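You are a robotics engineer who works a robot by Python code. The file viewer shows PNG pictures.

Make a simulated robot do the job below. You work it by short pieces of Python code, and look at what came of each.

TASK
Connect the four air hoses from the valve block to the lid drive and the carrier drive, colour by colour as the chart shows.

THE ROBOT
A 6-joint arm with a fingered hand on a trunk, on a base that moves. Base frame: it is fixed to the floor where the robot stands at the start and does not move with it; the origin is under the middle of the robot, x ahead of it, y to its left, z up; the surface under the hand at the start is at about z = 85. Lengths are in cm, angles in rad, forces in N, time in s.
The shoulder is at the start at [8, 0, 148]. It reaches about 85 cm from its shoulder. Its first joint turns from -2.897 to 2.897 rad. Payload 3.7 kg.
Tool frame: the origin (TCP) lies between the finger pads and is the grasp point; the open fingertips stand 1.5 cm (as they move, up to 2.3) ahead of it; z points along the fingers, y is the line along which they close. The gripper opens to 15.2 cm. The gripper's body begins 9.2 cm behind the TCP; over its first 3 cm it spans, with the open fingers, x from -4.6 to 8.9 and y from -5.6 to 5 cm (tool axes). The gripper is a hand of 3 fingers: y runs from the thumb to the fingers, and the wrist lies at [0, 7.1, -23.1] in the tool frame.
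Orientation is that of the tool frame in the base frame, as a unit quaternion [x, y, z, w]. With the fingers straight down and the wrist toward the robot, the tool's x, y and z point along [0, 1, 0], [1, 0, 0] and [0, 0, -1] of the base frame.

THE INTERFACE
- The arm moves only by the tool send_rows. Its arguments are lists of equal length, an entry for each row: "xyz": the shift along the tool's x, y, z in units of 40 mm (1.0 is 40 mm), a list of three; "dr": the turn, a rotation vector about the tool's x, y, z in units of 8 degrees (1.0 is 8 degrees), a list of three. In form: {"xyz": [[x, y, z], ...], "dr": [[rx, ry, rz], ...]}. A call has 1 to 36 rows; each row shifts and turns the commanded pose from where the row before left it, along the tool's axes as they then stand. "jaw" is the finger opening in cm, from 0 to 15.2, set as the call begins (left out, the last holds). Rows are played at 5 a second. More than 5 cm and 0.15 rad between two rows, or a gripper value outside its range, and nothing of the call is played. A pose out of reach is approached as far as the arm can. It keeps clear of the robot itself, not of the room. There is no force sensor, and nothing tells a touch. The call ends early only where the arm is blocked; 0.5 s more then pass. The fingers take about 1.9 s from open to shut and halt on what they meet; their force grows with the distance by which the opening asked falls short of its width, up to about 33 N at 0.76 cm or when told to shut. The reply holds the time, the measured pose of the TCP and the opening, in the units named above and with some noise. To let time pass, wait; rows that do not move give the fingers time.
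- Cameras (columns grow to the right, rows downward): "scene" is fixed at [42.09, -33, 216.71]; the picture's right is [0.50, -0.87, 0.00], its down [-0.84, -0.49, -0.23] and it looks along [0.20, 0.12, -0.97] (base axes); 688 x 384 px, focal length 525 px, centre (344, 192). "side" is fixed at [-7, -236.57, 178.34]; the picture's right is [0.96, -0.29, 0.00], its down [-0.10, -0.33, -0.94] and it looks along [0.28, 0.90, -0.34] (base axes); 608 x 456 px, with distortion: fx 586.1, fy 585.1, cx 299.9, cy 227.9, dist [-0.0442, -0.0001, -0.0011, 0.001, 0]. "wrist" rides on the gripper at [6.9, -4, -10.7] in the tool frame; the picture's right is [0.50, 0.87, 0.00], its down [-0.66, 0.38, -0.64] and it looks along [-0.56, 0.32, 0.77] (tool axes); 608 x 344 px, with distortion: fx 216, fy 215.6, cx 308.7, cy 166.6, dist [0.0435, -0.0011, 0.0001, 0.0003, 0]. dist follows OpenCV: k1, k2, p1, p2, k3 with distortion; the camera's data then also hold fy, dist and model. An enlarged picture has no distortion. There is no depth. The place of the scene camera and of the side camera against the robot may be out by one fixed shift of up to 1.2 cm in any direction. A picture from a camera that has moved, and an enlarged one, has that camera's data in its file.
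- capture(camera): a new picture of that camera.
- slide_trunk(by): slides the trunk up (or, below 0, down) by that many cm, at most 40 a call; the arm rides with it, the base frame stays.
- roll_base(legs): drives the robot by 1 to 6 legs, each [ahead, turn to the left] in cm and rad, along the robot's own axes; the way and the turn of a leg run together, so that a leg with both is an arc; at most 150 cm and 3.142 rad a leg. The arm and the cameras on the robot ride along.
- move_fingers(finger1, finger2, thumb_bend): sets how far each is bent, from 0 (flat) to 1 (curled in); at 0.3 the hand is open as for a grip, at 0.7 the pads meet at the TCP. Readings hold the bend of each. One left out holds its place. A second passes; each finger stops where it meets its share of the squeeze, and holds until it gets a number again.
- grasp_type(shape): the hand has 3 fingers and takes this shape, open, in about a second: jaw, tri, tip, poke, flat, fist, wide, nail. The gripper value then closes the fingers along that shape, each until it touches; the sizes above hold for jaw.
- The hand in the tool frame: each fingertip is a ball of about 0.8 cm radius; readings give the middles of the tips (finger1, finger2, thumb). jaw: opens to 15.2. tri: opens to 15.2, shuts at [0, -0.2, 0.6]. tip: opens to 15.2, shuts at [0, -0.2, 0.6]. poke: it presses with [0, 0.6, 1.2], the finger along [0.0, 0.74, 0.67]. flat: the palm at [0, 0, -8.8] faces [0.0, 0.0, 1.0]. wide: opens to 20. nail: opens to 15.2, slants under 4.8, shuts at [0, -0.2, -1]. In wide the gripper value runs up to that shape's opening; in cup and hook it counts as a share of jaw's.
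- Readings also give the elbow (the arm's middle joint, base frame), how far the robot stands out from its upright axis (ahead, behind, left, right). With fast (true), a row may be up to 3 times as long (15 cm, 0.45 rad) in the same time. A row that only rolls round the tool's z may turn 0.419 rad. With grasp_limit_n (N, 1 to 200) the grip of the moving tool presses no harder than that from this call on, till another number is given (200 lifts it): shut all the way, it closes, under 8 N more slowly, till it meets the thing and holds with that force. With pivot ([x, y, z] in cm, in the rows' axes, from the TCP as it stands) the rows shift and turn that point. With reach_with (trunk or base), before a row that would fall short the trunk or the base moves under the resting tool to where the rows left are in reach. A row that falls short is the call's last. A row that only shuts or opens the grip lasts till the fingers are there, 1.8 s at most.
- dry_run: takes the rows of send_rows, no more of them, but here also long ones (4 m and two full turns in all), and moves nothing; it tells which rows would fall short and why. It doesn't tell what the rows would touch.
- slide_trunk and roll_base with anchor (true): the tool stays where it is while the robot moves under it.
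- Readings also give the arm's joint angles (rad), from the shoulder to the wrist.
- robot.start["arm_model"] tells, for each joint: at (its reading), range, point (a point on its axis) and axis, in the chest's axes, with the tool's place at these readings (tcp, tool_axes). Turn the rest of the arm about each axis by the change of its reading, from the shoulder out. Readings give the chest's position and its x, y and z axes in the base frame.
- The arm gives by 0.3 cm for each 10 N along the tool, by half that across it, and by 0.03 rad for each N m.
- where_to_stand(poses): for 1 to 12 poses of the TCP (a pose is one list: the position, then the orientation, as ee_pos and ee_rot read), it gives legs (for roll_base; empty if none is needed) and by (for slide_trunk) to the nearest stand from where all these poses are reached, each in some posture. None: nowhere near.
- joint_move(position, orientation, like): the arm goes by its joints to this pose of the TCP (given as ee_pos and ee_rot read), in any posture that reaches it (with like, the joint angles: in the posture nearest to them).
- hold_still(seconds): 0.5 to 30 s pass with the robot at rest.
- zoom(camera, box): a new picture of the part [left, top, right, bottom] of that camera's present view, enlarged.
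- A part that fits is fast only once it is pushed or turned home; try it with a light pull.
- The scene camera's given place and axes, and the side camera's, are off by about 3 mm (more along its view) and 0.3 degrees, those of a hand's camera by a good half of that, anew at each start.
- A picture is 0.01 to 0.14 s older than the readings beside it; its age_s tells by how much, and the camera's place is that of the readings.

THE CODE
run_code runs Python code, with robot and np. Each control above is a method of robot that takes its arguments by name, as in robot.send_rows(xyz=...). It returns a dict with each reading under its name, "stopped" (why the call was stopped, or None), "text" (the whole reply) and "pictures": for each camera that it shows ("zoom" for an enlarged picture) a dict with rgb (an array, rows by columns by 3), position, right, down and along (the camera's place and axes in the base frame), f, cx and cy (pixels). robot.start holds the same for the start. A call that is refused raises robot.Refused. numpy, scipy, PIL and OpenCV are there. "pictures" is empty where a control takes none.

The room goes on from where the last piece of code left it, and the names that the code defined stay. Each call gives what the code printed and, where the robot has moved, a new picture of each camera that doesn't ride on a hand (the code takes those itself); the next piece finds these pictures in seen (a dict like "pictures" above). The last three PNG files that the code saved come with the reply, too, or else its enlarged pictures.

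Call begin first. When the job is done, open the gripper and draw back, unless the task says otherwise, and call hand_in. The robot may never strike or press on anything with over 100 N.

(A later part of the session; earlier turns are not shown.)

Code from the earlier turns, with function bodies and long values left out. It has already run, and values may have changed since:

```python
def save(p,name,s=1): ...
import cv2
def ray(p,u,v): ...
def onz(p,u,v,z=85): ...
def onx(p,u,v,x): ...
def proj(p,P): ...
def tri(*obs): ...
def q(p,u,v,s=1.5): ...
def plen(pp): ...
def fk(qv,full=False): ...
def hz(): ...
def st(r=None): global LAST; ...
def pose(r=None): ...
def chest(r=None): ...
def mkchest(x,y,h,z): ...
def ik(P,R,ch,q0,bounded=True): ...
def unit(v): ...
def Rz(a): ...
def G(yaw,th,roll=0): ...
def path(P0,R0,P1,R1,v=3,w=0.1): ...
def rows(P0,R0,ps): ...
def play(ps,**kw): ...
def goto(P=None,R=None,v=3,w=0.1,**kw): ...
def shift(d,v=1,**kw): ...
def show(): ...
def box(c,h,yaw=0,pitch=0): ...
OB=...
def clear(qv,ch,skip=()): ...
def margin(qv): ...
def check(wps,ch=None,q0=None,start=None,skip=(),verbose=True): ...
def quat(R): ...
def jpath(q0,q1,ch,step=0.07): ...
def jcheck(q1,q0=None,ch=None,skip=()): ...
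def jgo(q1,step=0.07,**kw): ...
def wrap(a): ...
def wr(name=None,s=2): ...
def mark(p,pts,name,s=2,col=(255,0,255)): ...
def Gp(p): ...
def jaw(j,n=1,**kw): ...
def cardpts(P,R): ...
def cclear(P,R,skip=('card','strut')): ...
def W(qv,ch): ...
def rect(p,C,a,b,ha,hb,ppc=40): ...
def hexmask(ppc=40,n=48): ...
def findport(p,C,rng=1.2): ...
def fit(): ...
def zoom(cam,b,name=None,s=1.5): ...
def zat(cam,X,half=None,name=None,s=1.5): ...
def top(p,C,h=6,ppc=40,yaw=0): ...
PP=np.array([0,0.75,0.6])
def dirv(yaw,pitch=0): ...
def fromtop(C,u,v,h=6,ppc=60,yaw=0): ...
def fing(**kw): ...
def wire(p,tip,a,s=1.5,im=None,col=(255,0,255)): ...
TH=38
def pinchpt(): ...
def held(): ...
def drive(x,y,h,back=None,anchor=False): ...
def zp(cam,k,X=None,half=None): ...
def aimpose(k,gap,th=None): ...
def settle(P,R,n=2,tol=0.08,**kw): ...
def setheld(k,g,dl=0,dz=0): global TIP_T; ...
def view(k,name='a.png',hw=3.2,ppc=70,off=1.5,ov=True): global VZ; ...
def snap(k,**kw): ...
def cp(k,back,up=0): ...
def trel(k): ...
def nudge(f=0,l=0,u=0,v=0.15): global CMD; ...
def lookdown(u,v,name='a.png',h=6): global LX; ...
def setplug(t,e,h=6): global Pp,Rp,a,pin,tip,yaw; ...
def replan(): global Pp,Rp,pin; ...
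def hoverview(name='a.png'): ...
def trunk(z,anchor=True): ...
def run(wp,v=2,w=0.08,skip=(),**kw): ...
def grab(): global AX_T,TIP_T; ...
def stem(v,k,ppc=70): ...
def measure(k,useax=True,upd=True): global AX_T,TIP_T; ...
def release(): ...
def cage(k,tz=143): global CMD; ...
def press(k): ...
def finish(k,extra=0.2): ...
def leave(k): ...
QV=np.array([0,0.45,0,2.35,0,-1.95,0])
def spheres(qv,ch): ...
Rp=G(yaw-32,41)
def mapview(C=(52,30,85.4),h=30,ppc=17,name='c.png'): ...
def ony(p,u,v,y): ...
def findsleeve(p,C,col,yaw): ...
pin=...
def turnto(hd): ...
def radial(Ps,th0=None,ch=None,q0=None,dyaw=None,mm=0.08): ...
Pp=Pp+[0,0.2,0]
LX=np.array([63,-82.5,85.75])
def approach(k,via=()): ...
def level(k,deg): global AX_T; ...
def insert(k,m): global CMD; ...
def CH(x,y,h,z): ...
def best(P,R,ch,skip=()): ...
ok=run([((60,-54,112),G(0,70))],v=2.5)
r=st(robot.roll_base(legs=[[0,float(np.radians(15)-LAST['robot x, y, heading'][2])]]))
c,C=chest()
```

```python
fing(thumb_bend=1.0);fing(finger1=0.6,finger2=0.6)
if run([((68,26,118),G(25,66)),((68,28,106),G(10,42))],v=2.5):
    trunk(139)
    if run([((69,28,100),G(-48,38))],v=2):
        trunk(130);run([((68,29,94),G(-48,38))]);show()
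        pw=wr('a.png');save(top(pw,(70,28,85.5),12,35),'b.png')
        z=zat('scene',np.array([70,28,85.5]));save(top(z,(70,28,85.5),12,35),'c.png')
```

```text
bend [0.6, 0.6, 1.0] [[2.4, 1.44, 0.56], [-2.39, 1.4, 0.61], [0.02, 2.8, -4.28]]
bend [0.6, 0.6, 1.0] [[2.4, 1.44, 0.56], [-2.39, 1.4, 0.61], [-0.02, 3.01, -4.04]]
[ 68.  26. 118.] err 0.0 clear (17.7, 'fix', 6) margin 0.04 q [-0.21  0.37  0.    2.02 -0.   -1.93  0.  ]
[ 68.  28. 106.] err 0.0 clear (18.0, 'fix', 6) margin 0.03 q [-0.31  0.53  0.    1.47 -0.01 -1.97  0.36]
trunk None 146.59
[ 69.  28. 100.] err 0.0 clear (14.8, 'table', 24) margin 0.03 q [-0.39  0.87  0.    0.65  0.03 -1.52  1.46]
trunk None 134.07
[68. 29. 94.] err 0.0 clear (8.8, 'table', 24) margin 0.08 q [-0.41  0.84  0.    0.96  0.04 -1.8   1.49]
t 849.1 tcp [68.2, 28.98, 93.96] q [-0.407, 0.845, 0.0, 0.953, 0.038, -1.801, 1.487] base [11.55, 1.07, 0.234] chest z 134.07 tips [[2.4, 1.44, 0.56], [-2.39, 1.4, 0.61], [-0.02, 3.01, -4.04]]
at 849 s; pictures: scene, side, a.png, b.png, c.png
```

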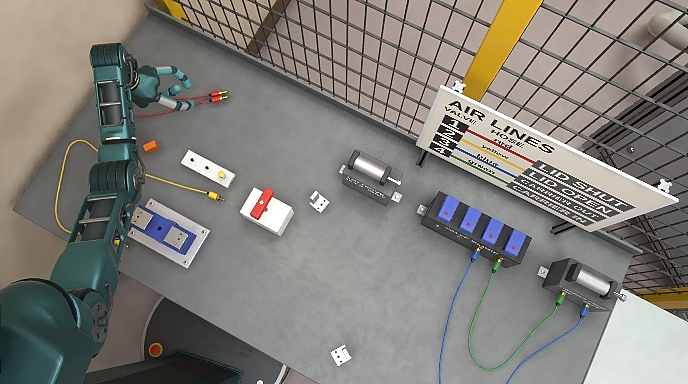

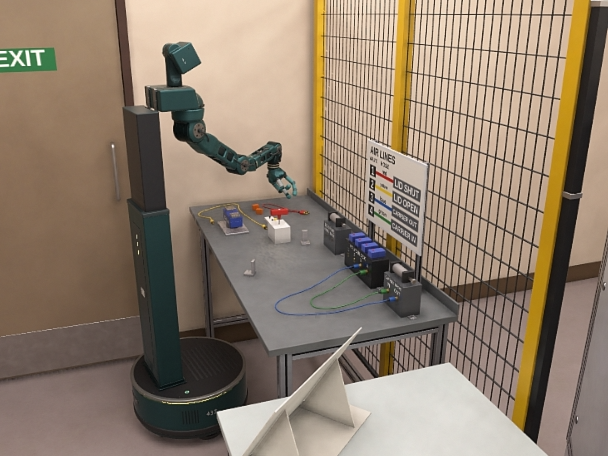

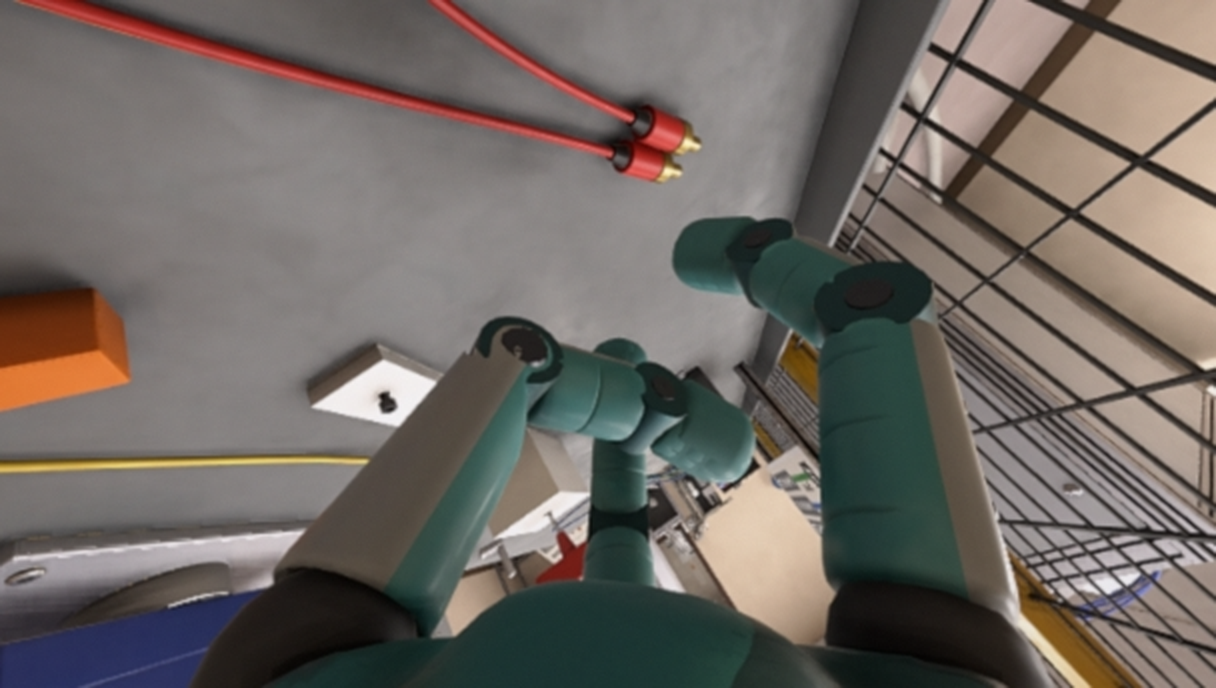

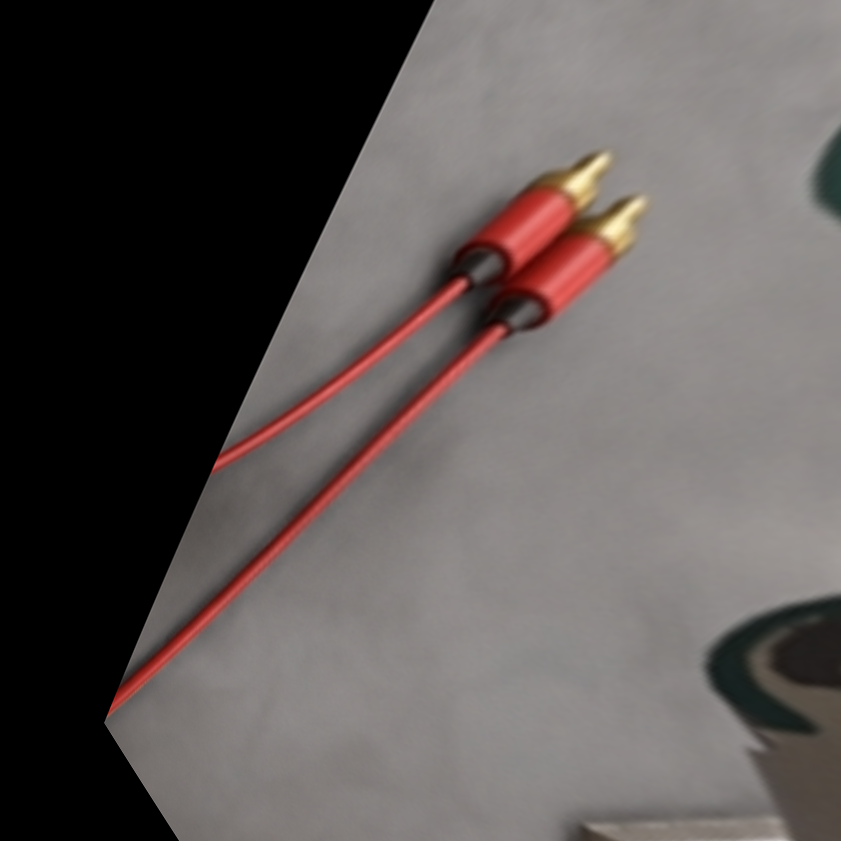

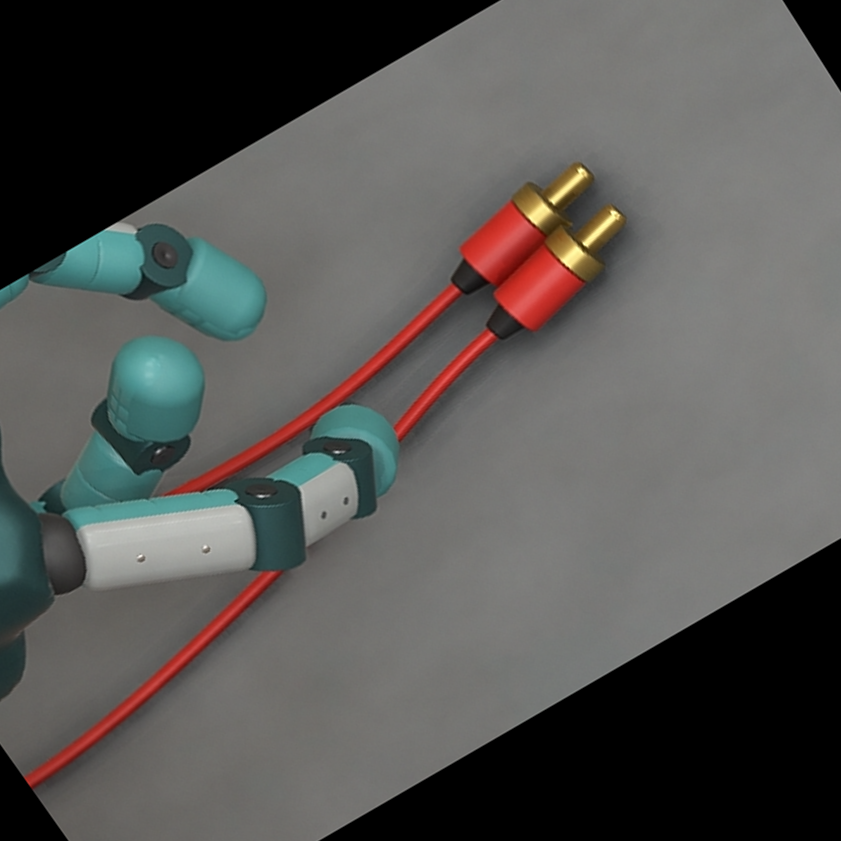

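```python
trunk(129)
R=G(-48,38);F1=np.array([2.4,1.44,0.56])
def f1(x,y,z): return (np.array([x,y,z])-R@F1,R)
wp=[f1(67.9,32,89),f1(67.9,32,85.88),f1(71.3,27.9,85.88),f1(69,25,85.88)]
if run(wp,v=0.8,skip=('table',)):
    show();z=zat('scene',np.array([70,26,85.5]));save(top(z,(70,26,85.5),12,35),'c.png');wr('a.png')
```

```text
trunk None 129.28
[65.13 31.49 88.55] err 0.0 clear (5.1, 'pad1', 31) margin 0.1 q [-0.48  0.81  0.    1.    0.04 -1.81  1.56]
[65.13 31.49 85.43] err 0.0 clear (3.2, 'pad1', 21) margin 0.25 q [-0.48  0.8   0.    0.9   0.04 -1.7   1.56]
[68.53 27.39 85.43] err 0.0 clear (4.5, 'pad2', 21) margin 0.31 q [-0.38  0.81  0.    0.88  0.03 -1.7   1.46]
[66.23 24.49 85.43] err 0.0 clear (3.2, 'scr', 28) margin 0.17 q [-0.36  0.66  0.    1.17  0.04 -1.84  1.44]
off by [-0.18 -0.1   0.26] 0.2
off by [0.15 0.16 0.22] 0.3
t 858.2 tcp [66.22, 24.34, 85.51] q [-0.358, 0.667, 0.0, 1.166, 0.037, -1.834, 1.44] base [11.54, 1.06, 0.234] chest z 129.3 tips [[3.27, 1.88, 0.83], [-3.22, 1.88, 0.88], [-0.02, 3.01, -4.04]]
at 859 s; pictures: scene, side, c.png, a.png
```

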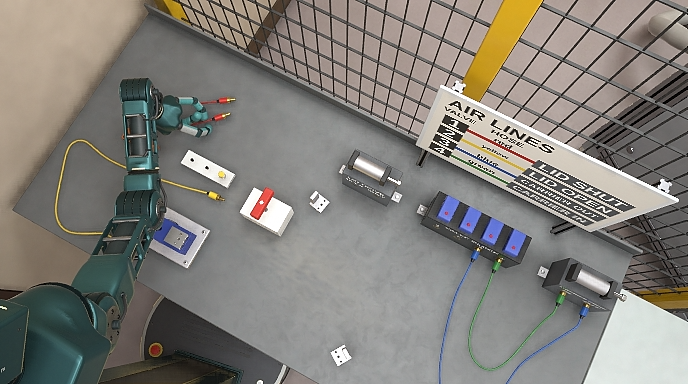

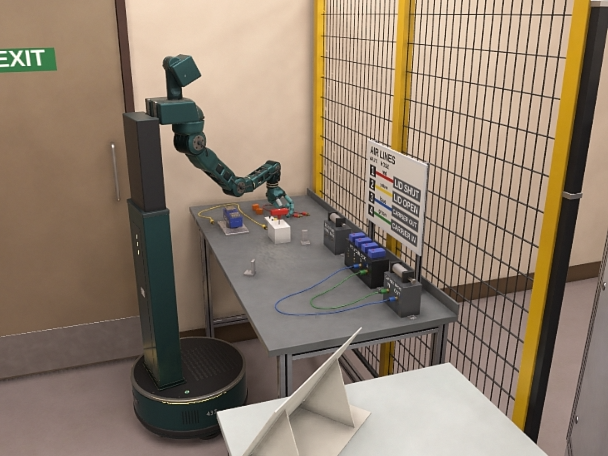

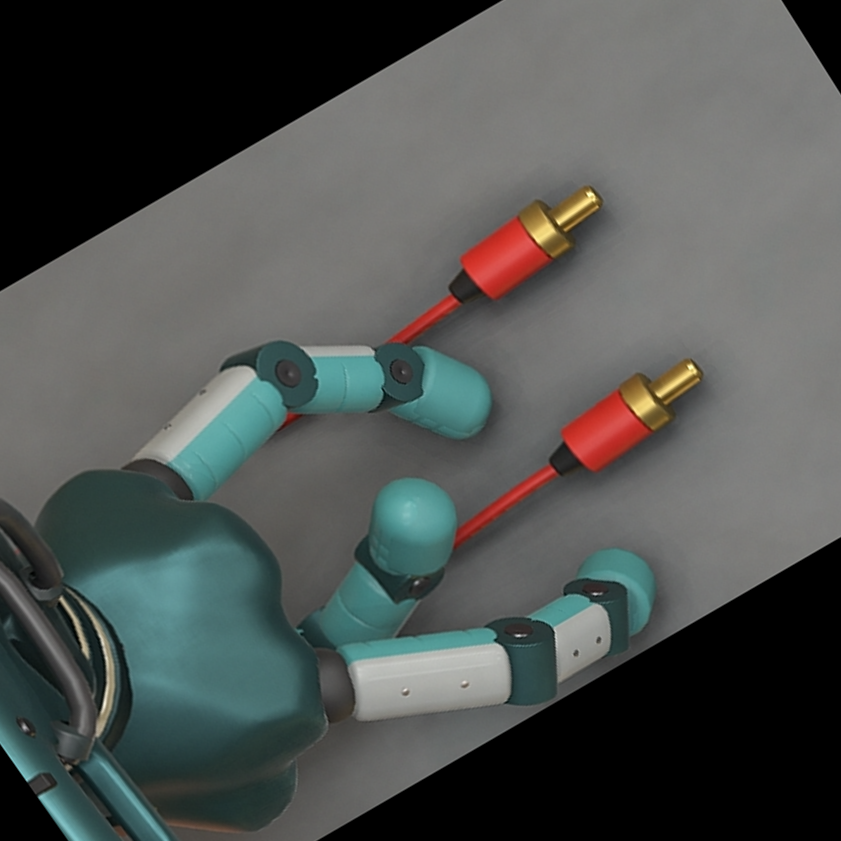

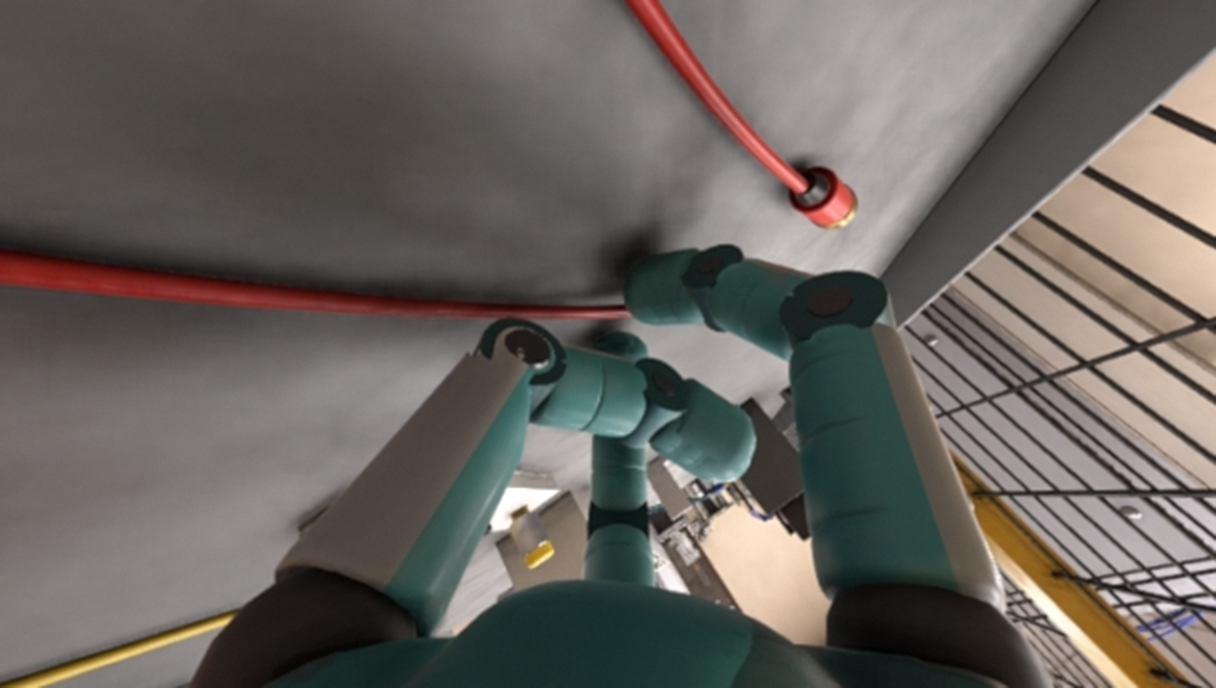

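```python
P0,R0=pose();goto(P0+[0,0,3.5],R0,v=0.8);fing(finger1=0.6,finger2=0.6)
lookdown(221,116)
pw=wr();save(top(pw,LX,6,60),'b.png')
```

```text
off by [ 0.06 -0.02 -0.39] 0.5
bend [0.6, 0.6, 1.0] [[2.36, 1.42, 0.61], [-2.35, 1.4, 0.63], [-0.02, 3.01, -4.04]]
[70.42 20.72 85.75]
at 867 s; pictures: scene, side, a.png, b.png
```

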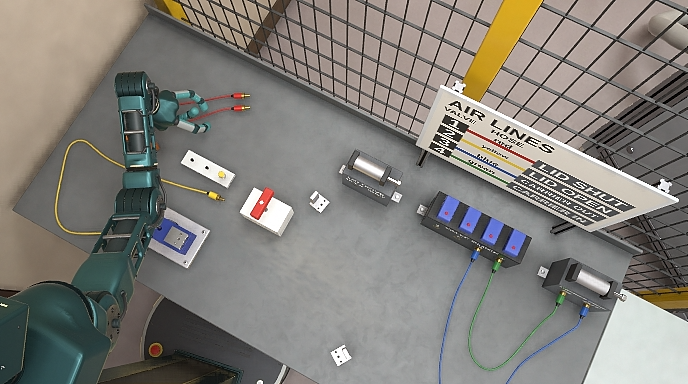

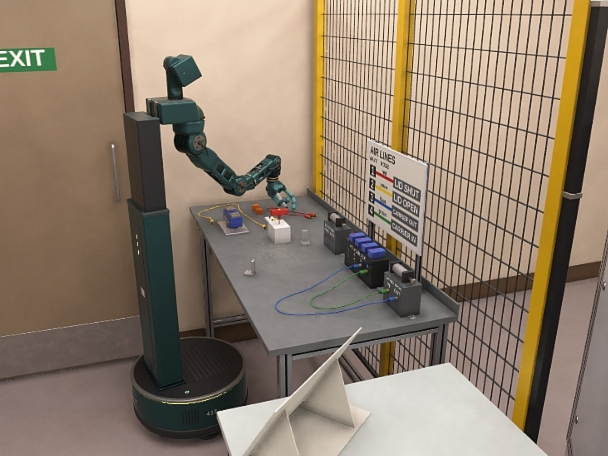

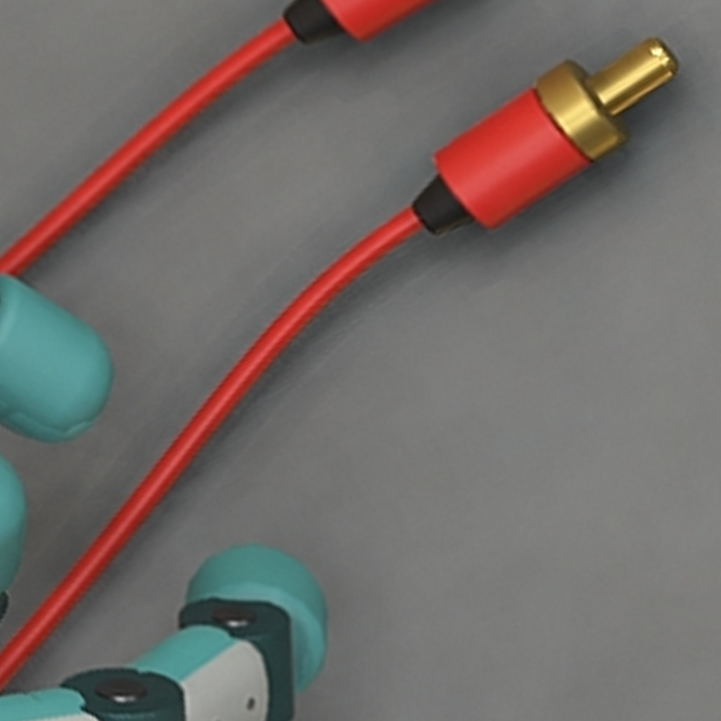

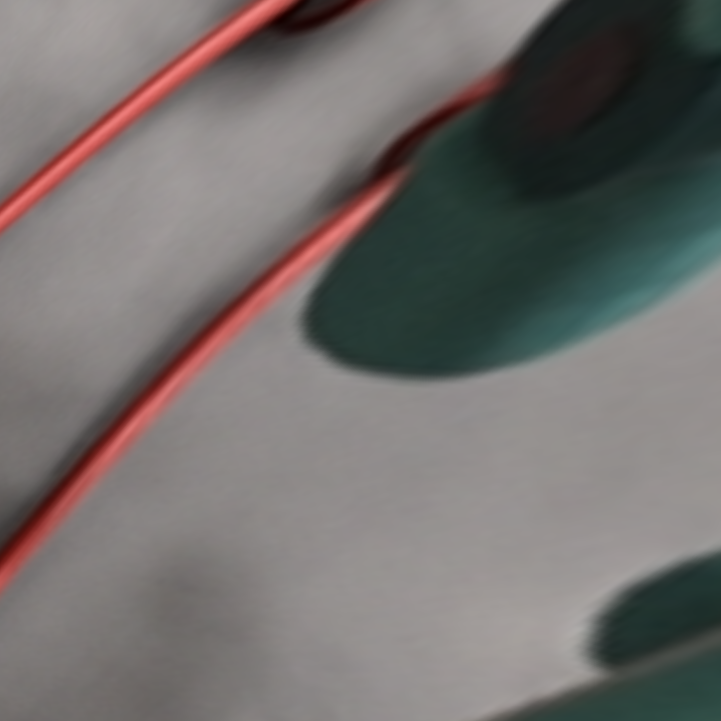

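```python
ims=[]
for i in range(3):
    z=zat('scene',np.array([70,25,85.75]),110);ims.append(top(z,(70,25,85.75),20,12));print(findsleeve(z,np.array([74.3,16.9,85.75]),'red',0))
    if i<2: st(robot.hold_still(seconds=2))
save(np.hstack(ims),'a.png')
```

```text
[77.07 17.42 85.75]
[79.05 16.87 85.75]
None
at 875 s; pictures: scene, side, a.png
```

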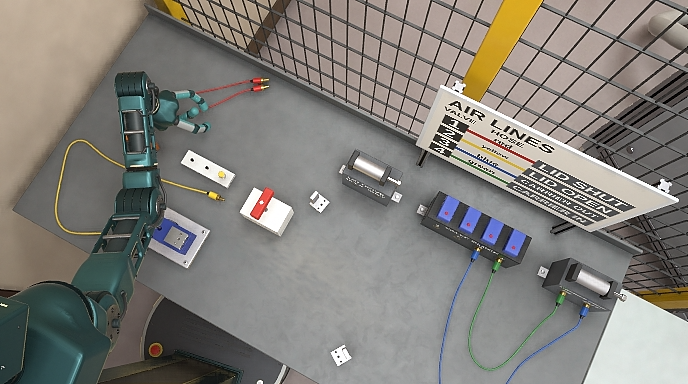

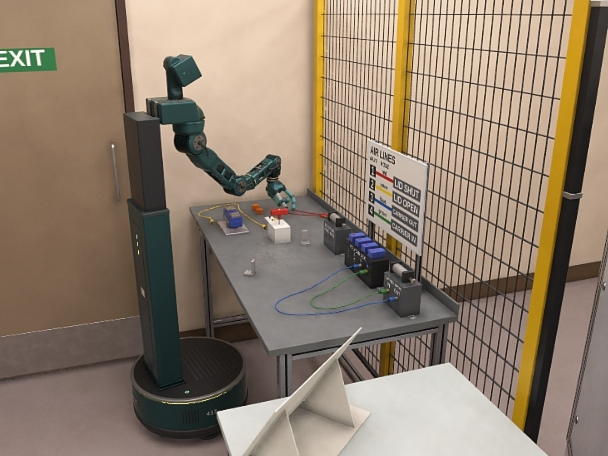

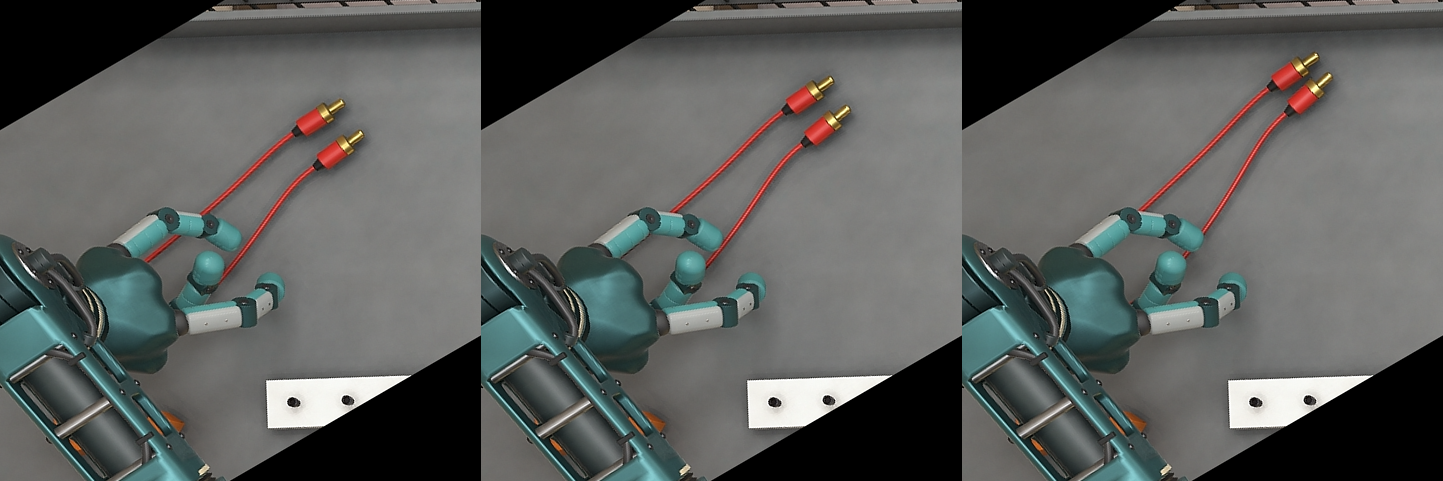

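```python
run([((66,24,96),G(-48,38)),((64,5,110),G(5,58))],v=3.5,w=.13)
def rv(C=(74,22,85.6),h=18,ppc=16):
    z=zat('scene',np.array(C),100);im=top(z,C,h,ppc)
    for gx in range(20,100,10):
        for gy in range(-100,60,10):
            u=int((C[1]-gy+h)*ppc);v=int((C[0]-gx+h)*ppc);cv2.drawMarker(im,(u,v),(255,255,255),0,8);cv2.putText(im,f'{gx},{gy}',(u+3,v-3),0,.35,(255,255,255))
    return im
ims=[rv()];st(robot.hold_still(seconds=1));ims.append(rv());save(np.hstack(ims),'a.png');show()
```

```text
[66. 24. 96.] err 3.31 clear (5.6, 'table', 24) margin 0.0 q [-0.38  0.77  0.    1.28 -0.01 -2.01  1.49]
[ 64.   5. 110.] err 7.94 clear (-0.6, 'fix', 6) margin 0.0 q [ 0.21  0.2   0.    2.48  0.03 -2.01 -0.04]
NOT RUN
t 879.2 tcp [66.24, 24.35, 88.5] q [-0.353, 0.689, 0.0, 1.244, 0.044, -1.944, 1.442] base [11.55, 1.07, 0.234] chest z 129.16 tips [[2.36, 1.42, 0.61], [-2.35, 1.4, 0.63], [-0.02, 3.01, -4.04]]
at 880 s; pictures: scene, side, a.png
```

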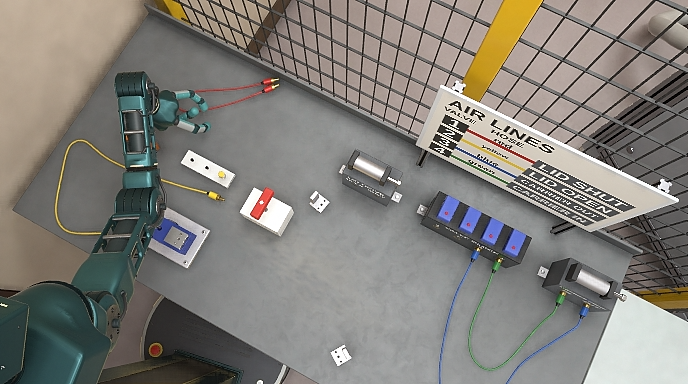

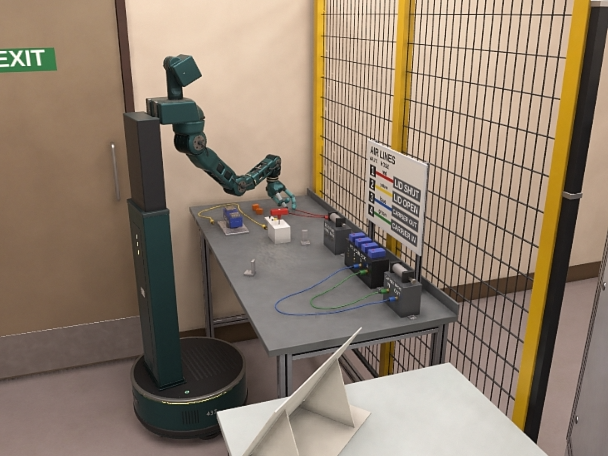

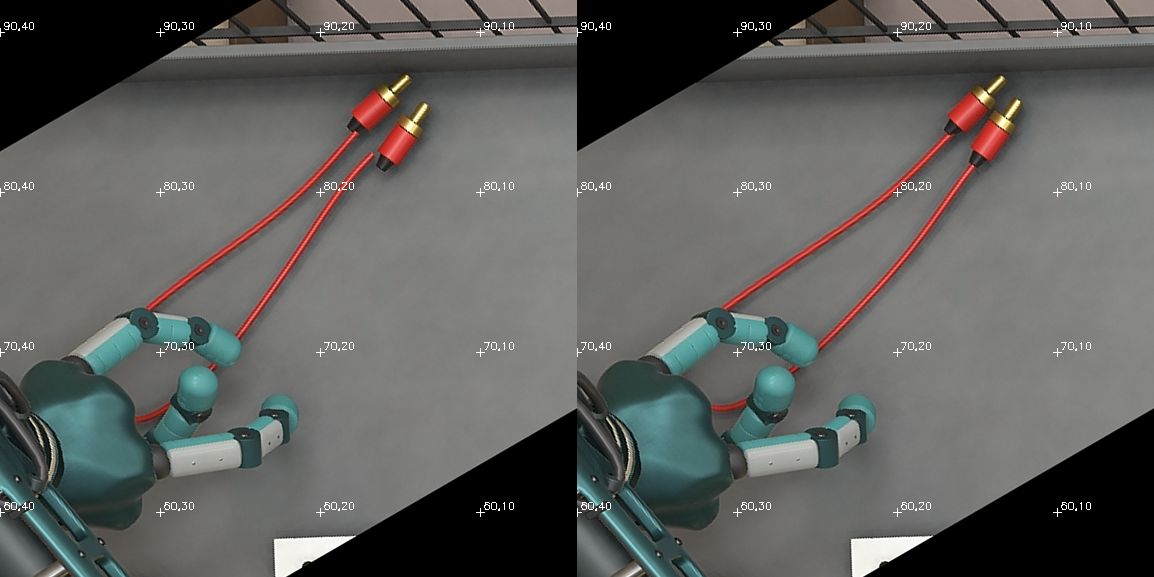

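```python
trunk(141,anchor=False)
run([((66,8,104),G(-10,44))],v=3.5,w=.13)
ims=[rv()]
for i in range(2): st(robot.hold_still(seconds=1.5));ims.append(rv())
save(np.hstack(ims),'a.png',0.85);show()
```

```text
trunk None 140.72
[ 66.   8. 104.] err 3.76 clear (8.5, 'key2', 28) margin 0.0 q [ 0.03  0.24  0.    1.99 -0.05 -2.01  0.35]
NOT RUN
t 888.4 tcp [66.38, 24.24, 100.33] q [-0.354, 0.695, 0.0, 1.244, 0.044, -1.95, 1.443] base [11.55, 1.07, 0.234] chest z 140.73 tips [[2.36, 1.42, 0.61], [-2.35, 1.4, 0.63], [-0.02, 3.01, -4.04]]
at 888 s; pictures: scene, side, a.png
```

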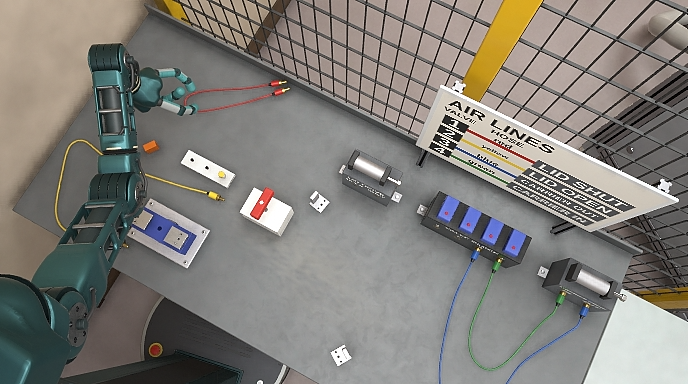

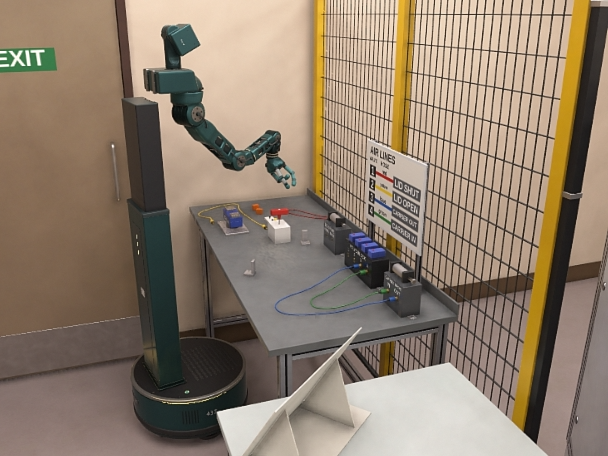

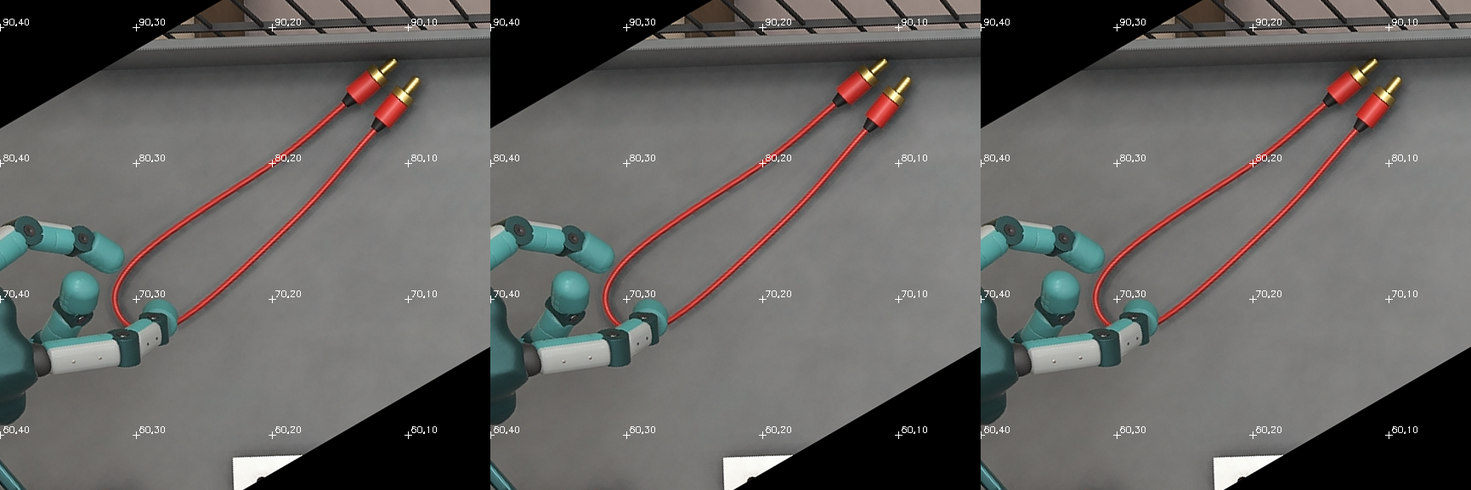

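```python
OB['lip']=(np.array([88.7,0,86.5]),Rz(np.radians(2.3)),np.array([0.6,70,1.7]))
c,C=chest();R=G(-25,38)
for z in (120,123,126,129):
    for P in [f1(80,16.8,86.08)[0],f1(78.8,11.2,86.08)[0],np.array([82,8,85.75])-R@PP]:
        print(z,P,best(P,R,(np.r_[c[:2],z],C),skip=('table',)))
chH=(np.r_[c[:2],147.8],C)
WP=radial([(76,9,118),(75,8,135),(74,6,150),(74,3,163),(70,-17,164),(61,-31,162),(60,-31,150),(59,-31,139),(52,-31,130),(46,-33,116),(47,-40,104),(54,-43,94)],ch=chH)
```

```text
120 [77.64 15.25 85.63] None
120 [76.44  9.65 85.63] None
120 [81.13  8.41 85.76] (0.04, (3.5, 'lip', 23), array([ 0.07,  0.92,  0.  ,  1.02,  0.02, -1.97,  0.61]))
123 [77.64 15.25 85.63] (0.06, (4.0, 'fix', 6), array([-0.07,  0.82,  0.  ,  1.1 ,  0.03, -1.95,  0.75]))
123 [76.44  9.65 85.63] None
123 [81.13  8.41 85.76] (0.13, (3.5, 'lip', 23), array([ 0.07,  0.9 ,  0.  ,  0.95,  0.02, -1.88,  0.61]))
126 [77.64 15.25 85.63] (0.15, (6.0, 'fix', 6), array([-0.07,  0.8 ,  0.  ,  1.03,  0.02, -1.85,  0.75]))
126 [76.44  9.65 85.63] (0.05, (3.2, 'fix', 6), array([ 0.03,  0.71,  0.  ,  1.22,  0.02, -1.95,  0.65]))
126 [81.13  8.41 85.76] (0.23, (3.5, 'lip', 23), array([ 0.07,  0.88,  0.  ,  0.86,  0.02, -1.78,  0.61]))
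129 [77.64 15.25 85.63] (0.26, (6.6, 'lip', 26), array([-0.07,  0.79,  0.  ,  0.93,  0.02, -1.75,  0.75]))
129 [76.44  9.65 85.63] (0.15, (5.5, 'fix', 6), array([ 0.03,  0.69,  0.  ,  1.14,  0.02, -1.85,  0.65]))
129 [81.13  8.41 85.76] (0.35, (3.5, 'lip', 23), array([ 0.07,  0.89,  0.  ,  0.75,  0.02, -1.66,  0.6 ]))
[ 76.   9. 118.] 6 66 [ 0.13  0.44  0.    1.89 -0.   -1.88  0.  ]
[ 75.   8. 135.] 5 90 [ 0.14  0.5   0.    2.23 -0.   -1.86  0.  ]
[ 74.   6. 150.] 3 106 [ 0.18  0.73  0.    2.33 -0.   -1.91 -0.  ]
[ 74.   3. 163.] 0 118 [ 0.23  0.99  0.    2.25 -0.   -1.88 -0.  ]
[ 70. -17. 164.] -21 118 [ 0.61  1.02  0.    2.25 -0.   -1.91 -0.  ]
[ 61. -31. 162.] -39 118 [ 0.91  0.96  0.    2.31 -0.   -1.9  -0.  ]
[ 60. -31. 150.] -40 110 [ 0.93  0.66  0.    2.41 -0.   -1.84 -0.  ]
[ 59. -31. 139.] -40 98 [ 0.94  0.45  0.    2.41 -0.   -1.85  0.  ]
[ 52. -31. 130.] -46 98 [ 1.03  0.07  0.    2.48 -0.   -1.54  0.  ]
[ 46. -33. 116.] -53 70 [ 1.16  0.05  0.    2.34 -0.   -1.86  0.  ]
[ 47. -40. 104.] -57 46 [ 1.23  0.33  0.    1.69 -0.   -1.92  0.  ]
[ 54. -43.  94.] -53 38 [ 1.15  0.65  0.    0.82 -0.   -1.5   0.  ]
at 888 s; pictures: none, as the robot has not moved
```

```python
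R=G(-25,38)
if run([f1(78,18,101)],v=2.5):
    trunk(129,anchor=False);st()
    run([f1(80,16.8,88.5)],v=1.5,skip=('table',));show()
    Cc=np.array([81,14,85.4]);pw=wr();z=zat('scene',Cc)
    save(np.hstack([top(pw,Cc,9,35),top(z,Cc,9,35)]),'a.png')
    print(findsleeve(z,np.array([83,10,85.75]),'red',0))
```

```text
[ 75.64  16.45 100.55] err 0.0 clear (13.5, 'scr', 30) margin 0.05 q [-0.11  0.75  0.    1.15  0.03 -1.92  0.78]
trunk None 129.06
[77.64 15.25 88.05] err 0.0 clear (6.7, 'lip', 23) margin 0.18 q [-0.07  0.8   0.    1.    0.02 -1.83  0.75]
t 894.5 tcp [77.61, 15.32, 87.88] q [-0.072, 0.81, 0.0, 0.99, 0.023, -1.826, 0.75] base [11.55, 1.07, 0.234] chest z 129.06 tips [[2.36, 1.42, 0.61], [-2.35, 1.4, 0.63], [-0.02, 3.01, -4.04]]
[83.82 11.16 85.75]
at 894 s; pictures: scene, side, a.png
```

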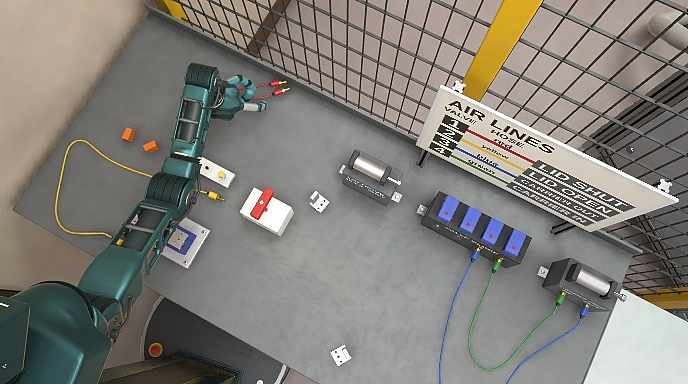

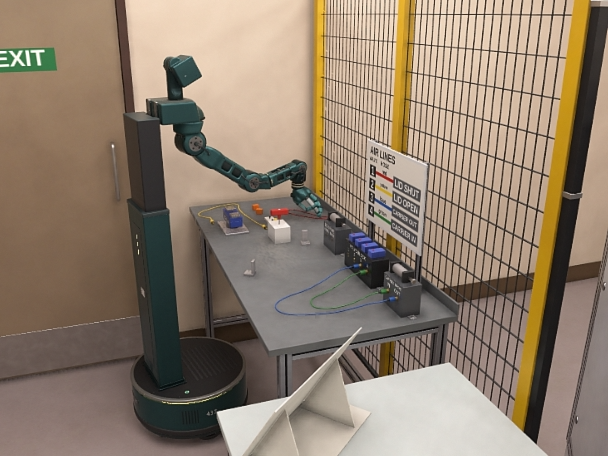

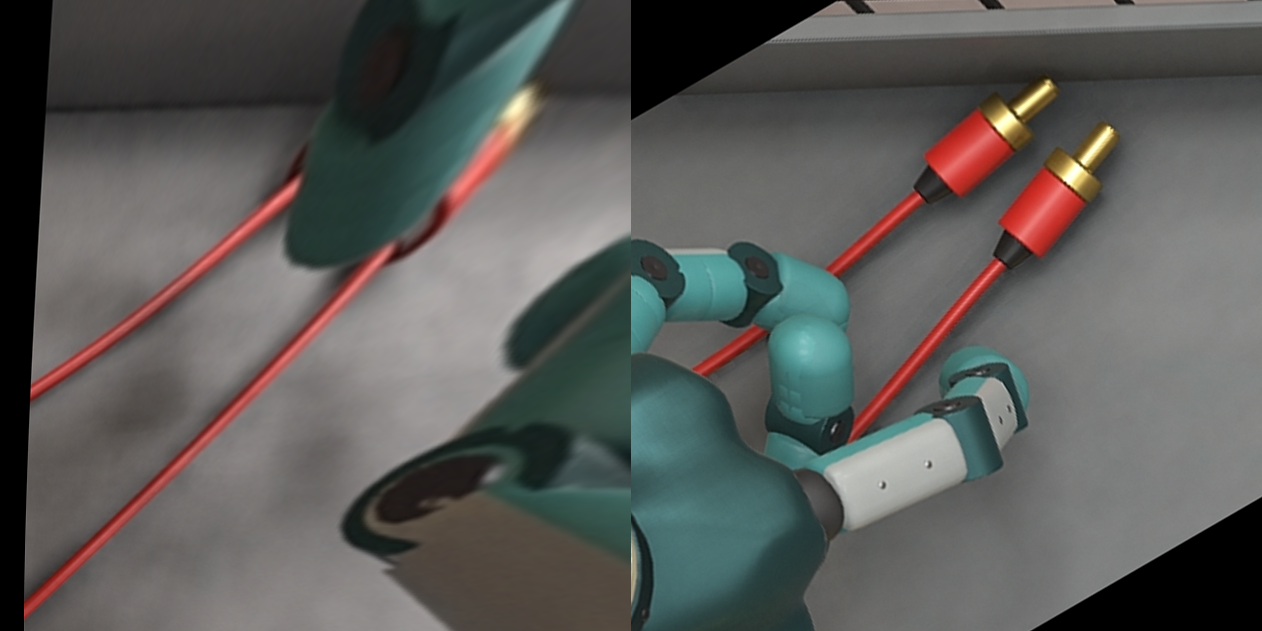

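```python
import time
R=G(-25,38)
goto(*f1(80,16.8,86.08),v=0.8);goto(*f1(79,12,86.08),v=0.55)
Cc=np.array([81.6,8.6,85.75])
P0,R0=pose();goto(P0+[0.3,0.8,0.8],R0,v=1.2)
z0=zat('scene',Cc);s0=findsleeve(z0,Cc,'red',0);t0=LAST['t'];st();z1=zat('scene',Cc);s1=findsleeve(z1,Cc,'red',0);t1=LAST['t']
print(s0,s1,t1-t0)
ims=[top(z0,Cc,7,30),top(z1,Cc,7,30)]
if s1 is not None and np.linalg.norm(s1[:2]-[85.5,13])>4.0 and s1[0]<84:
    vel=(s1-s0)/max(t1-t0,.3);vel=vel if np.linalg.norm(vel)>0.25 else 0*vel
    yaw=-30;a=Rz(np.radians(yaw))[:,0];tip=s1+3.1*a+vel*1.8;replan()
    P0,R0=pose()
    play(path(P0,R0,Pp-2.2*a+[0,0,0.7],Rp,1.6)+path(Pp-2.2*a+[0,0,0.7],Rp,Pp+[0,0,.15],Rp,1.2))
    ims.append(top(zat('scene',Cc),Cc,7,30))
    fing(finger1=0.7,finger2=0.7);print('pinch',pinchpt(),'want',pin)
    ims.append(top(zat('scene',Cc),Cc,7,30))
save(np.hstack(ims),'a.png',0.9);show()
```

```text
off by [ 0.16 -0.14  0.22] 0.1
[82.43  7.09 85.75] [82.7   8.71 85.75] 0.8999999999999773
bend [0.7, 0.7, 1.0] [[0.79, 0.59, 0.58], [-0.72, 0.36, 0.47], [0.01, 2.86, -4.15]]
pinch [82.55 12.51 86.13] want [83.07 12.06 85.75]
t 903.6 tcp [81.93, 12.83, 86.25] q [-0.019, 1.084, 0.0, 0.332, 0.021, -1.433, 0.775] base [11.56, 1.07, 0.234] chest z 129.22 tips [[0.79, 0.59, 0.58], [-0.72, 0.36, 0.47], [0.01, 2.86, -4.15]]
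at 904 s; pictures: scene, side, a.png
```

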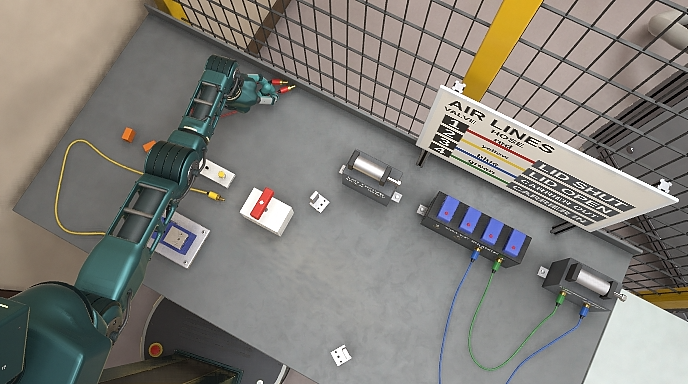

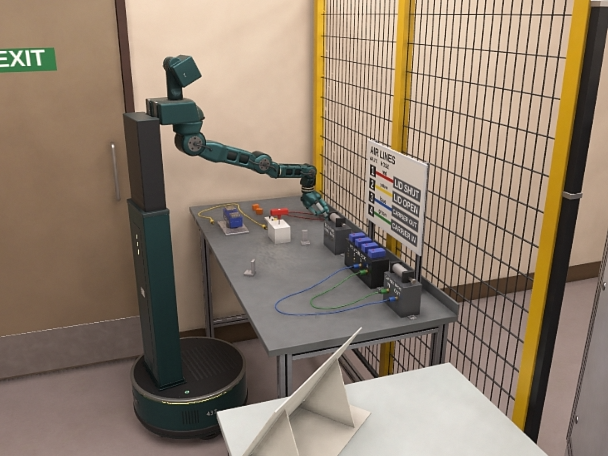

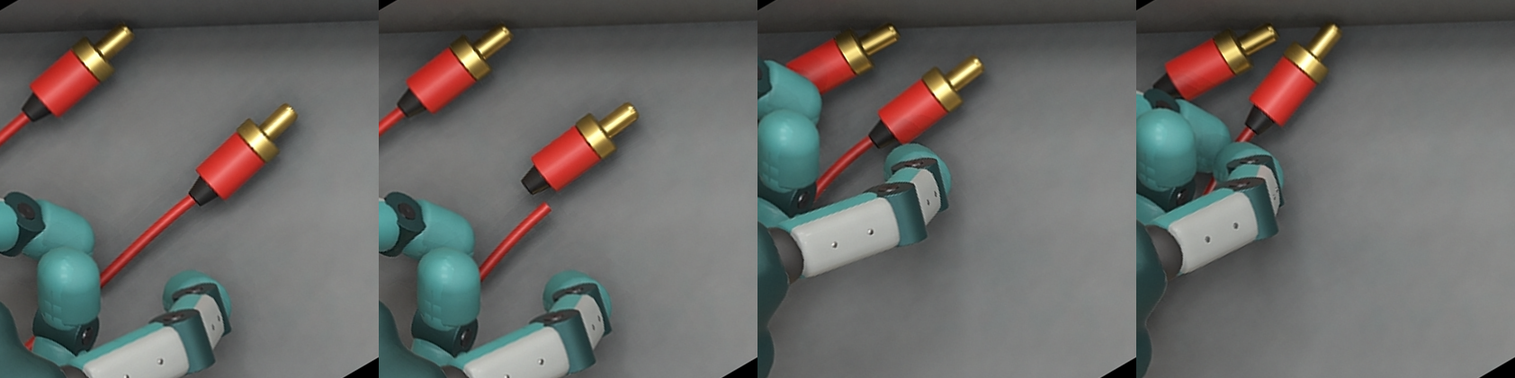

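```python
Cc=np.array([82,12.5,85.6]);z=zat('scene',Cc);zs=zat('side',Cc,30);pw=zat('wrist',pinchpt(),110)
save(np.hstack([top(z,Cc,8,40)[:456],zs['rgb']]),'a.png');save(pw,'b.png',1.5);st();show()
```

```text
Traceback (most recent call last):
  File "code121", line 2, in <module>
    save(np.hstack([top(z,Cc,8,40)[:456],zs['rgb']]),'a.png');save(pw,'b.png',1.5);st();show()
         ~~~~~~~~~^^^^^^^^^^^^^^^^^^^^^^^^^^^^^^^^^^
ValueError: all the input array dimensions except for the concatenation axis must match exactly, but along dimension 0, the array at index 0 has size 456 and the array at index 1 has size 454
at 904 s; pictures: 1058_zoom.png, 1059_zoom.png, 1061_zoom.png
```

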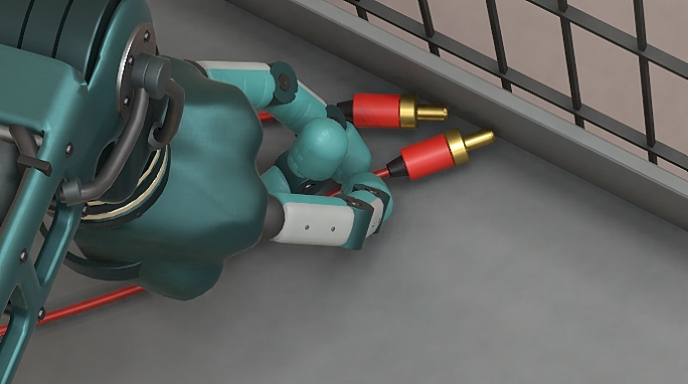

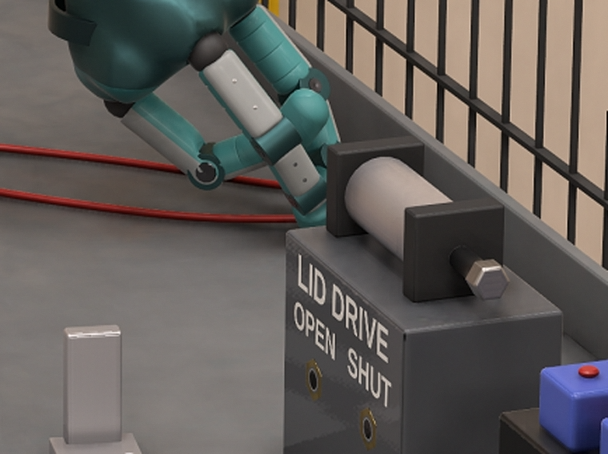

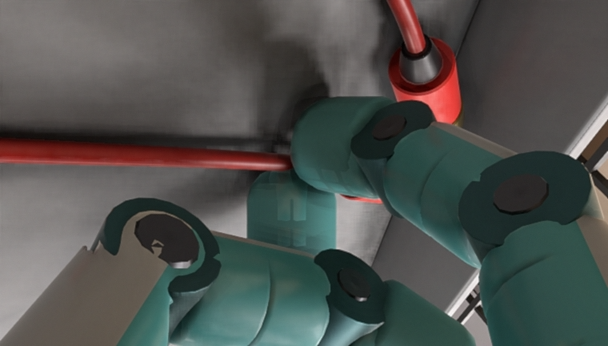

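```python
ax=Rz(np.radians(-40))[:,0];R=pose()[1]
fing(finger1=0.65,finger2=0.65)
tgt=np.array([83.8,11.35,85.97])
goto(tgt-R@np.array([0,0.6,0.6])+[0,0,0.05],R,v=0.6)
fing(finger1=0.71,finger2=0.71);print(pinchpt())
Cc=np.array([81,13,85.6]);ims=[top(zat('scene',Cc),Cc,8,35)]
P0,R0=pose();goto(P0-3*ax+[0,0,0.4],R0,v=0.6);st();print(LAST['fingertips'])
ims.append(top(zat('scene',Cc),Cc,8,35));save(np.hstack(ims),'a.png');save(zat('wrist',pinchpt(),110),'b.png')
```

```text
bend [0.65, 0.65, 1.0] [[1.62, 0.9, 0.6], [-1.57, 0.96, 0.65], [-0.02, 3.01, -3.99]]
off by [-1.13  0.9   0.06] 0.2
bend [0.7, 0.7, 1.0] [[0.81, 0.47, 0.59], [-0.74, 0.36, 0.58], [0.02, 3.02, -3.97]]
[82.55 12.3  86.14]
[[0.81, 0.47, 0.59], [-0.79, 0.49, 0.55], [-0.07, 3.02, -3.99]]
at 910 s; pictures: scene, side, a.png, b.png
```

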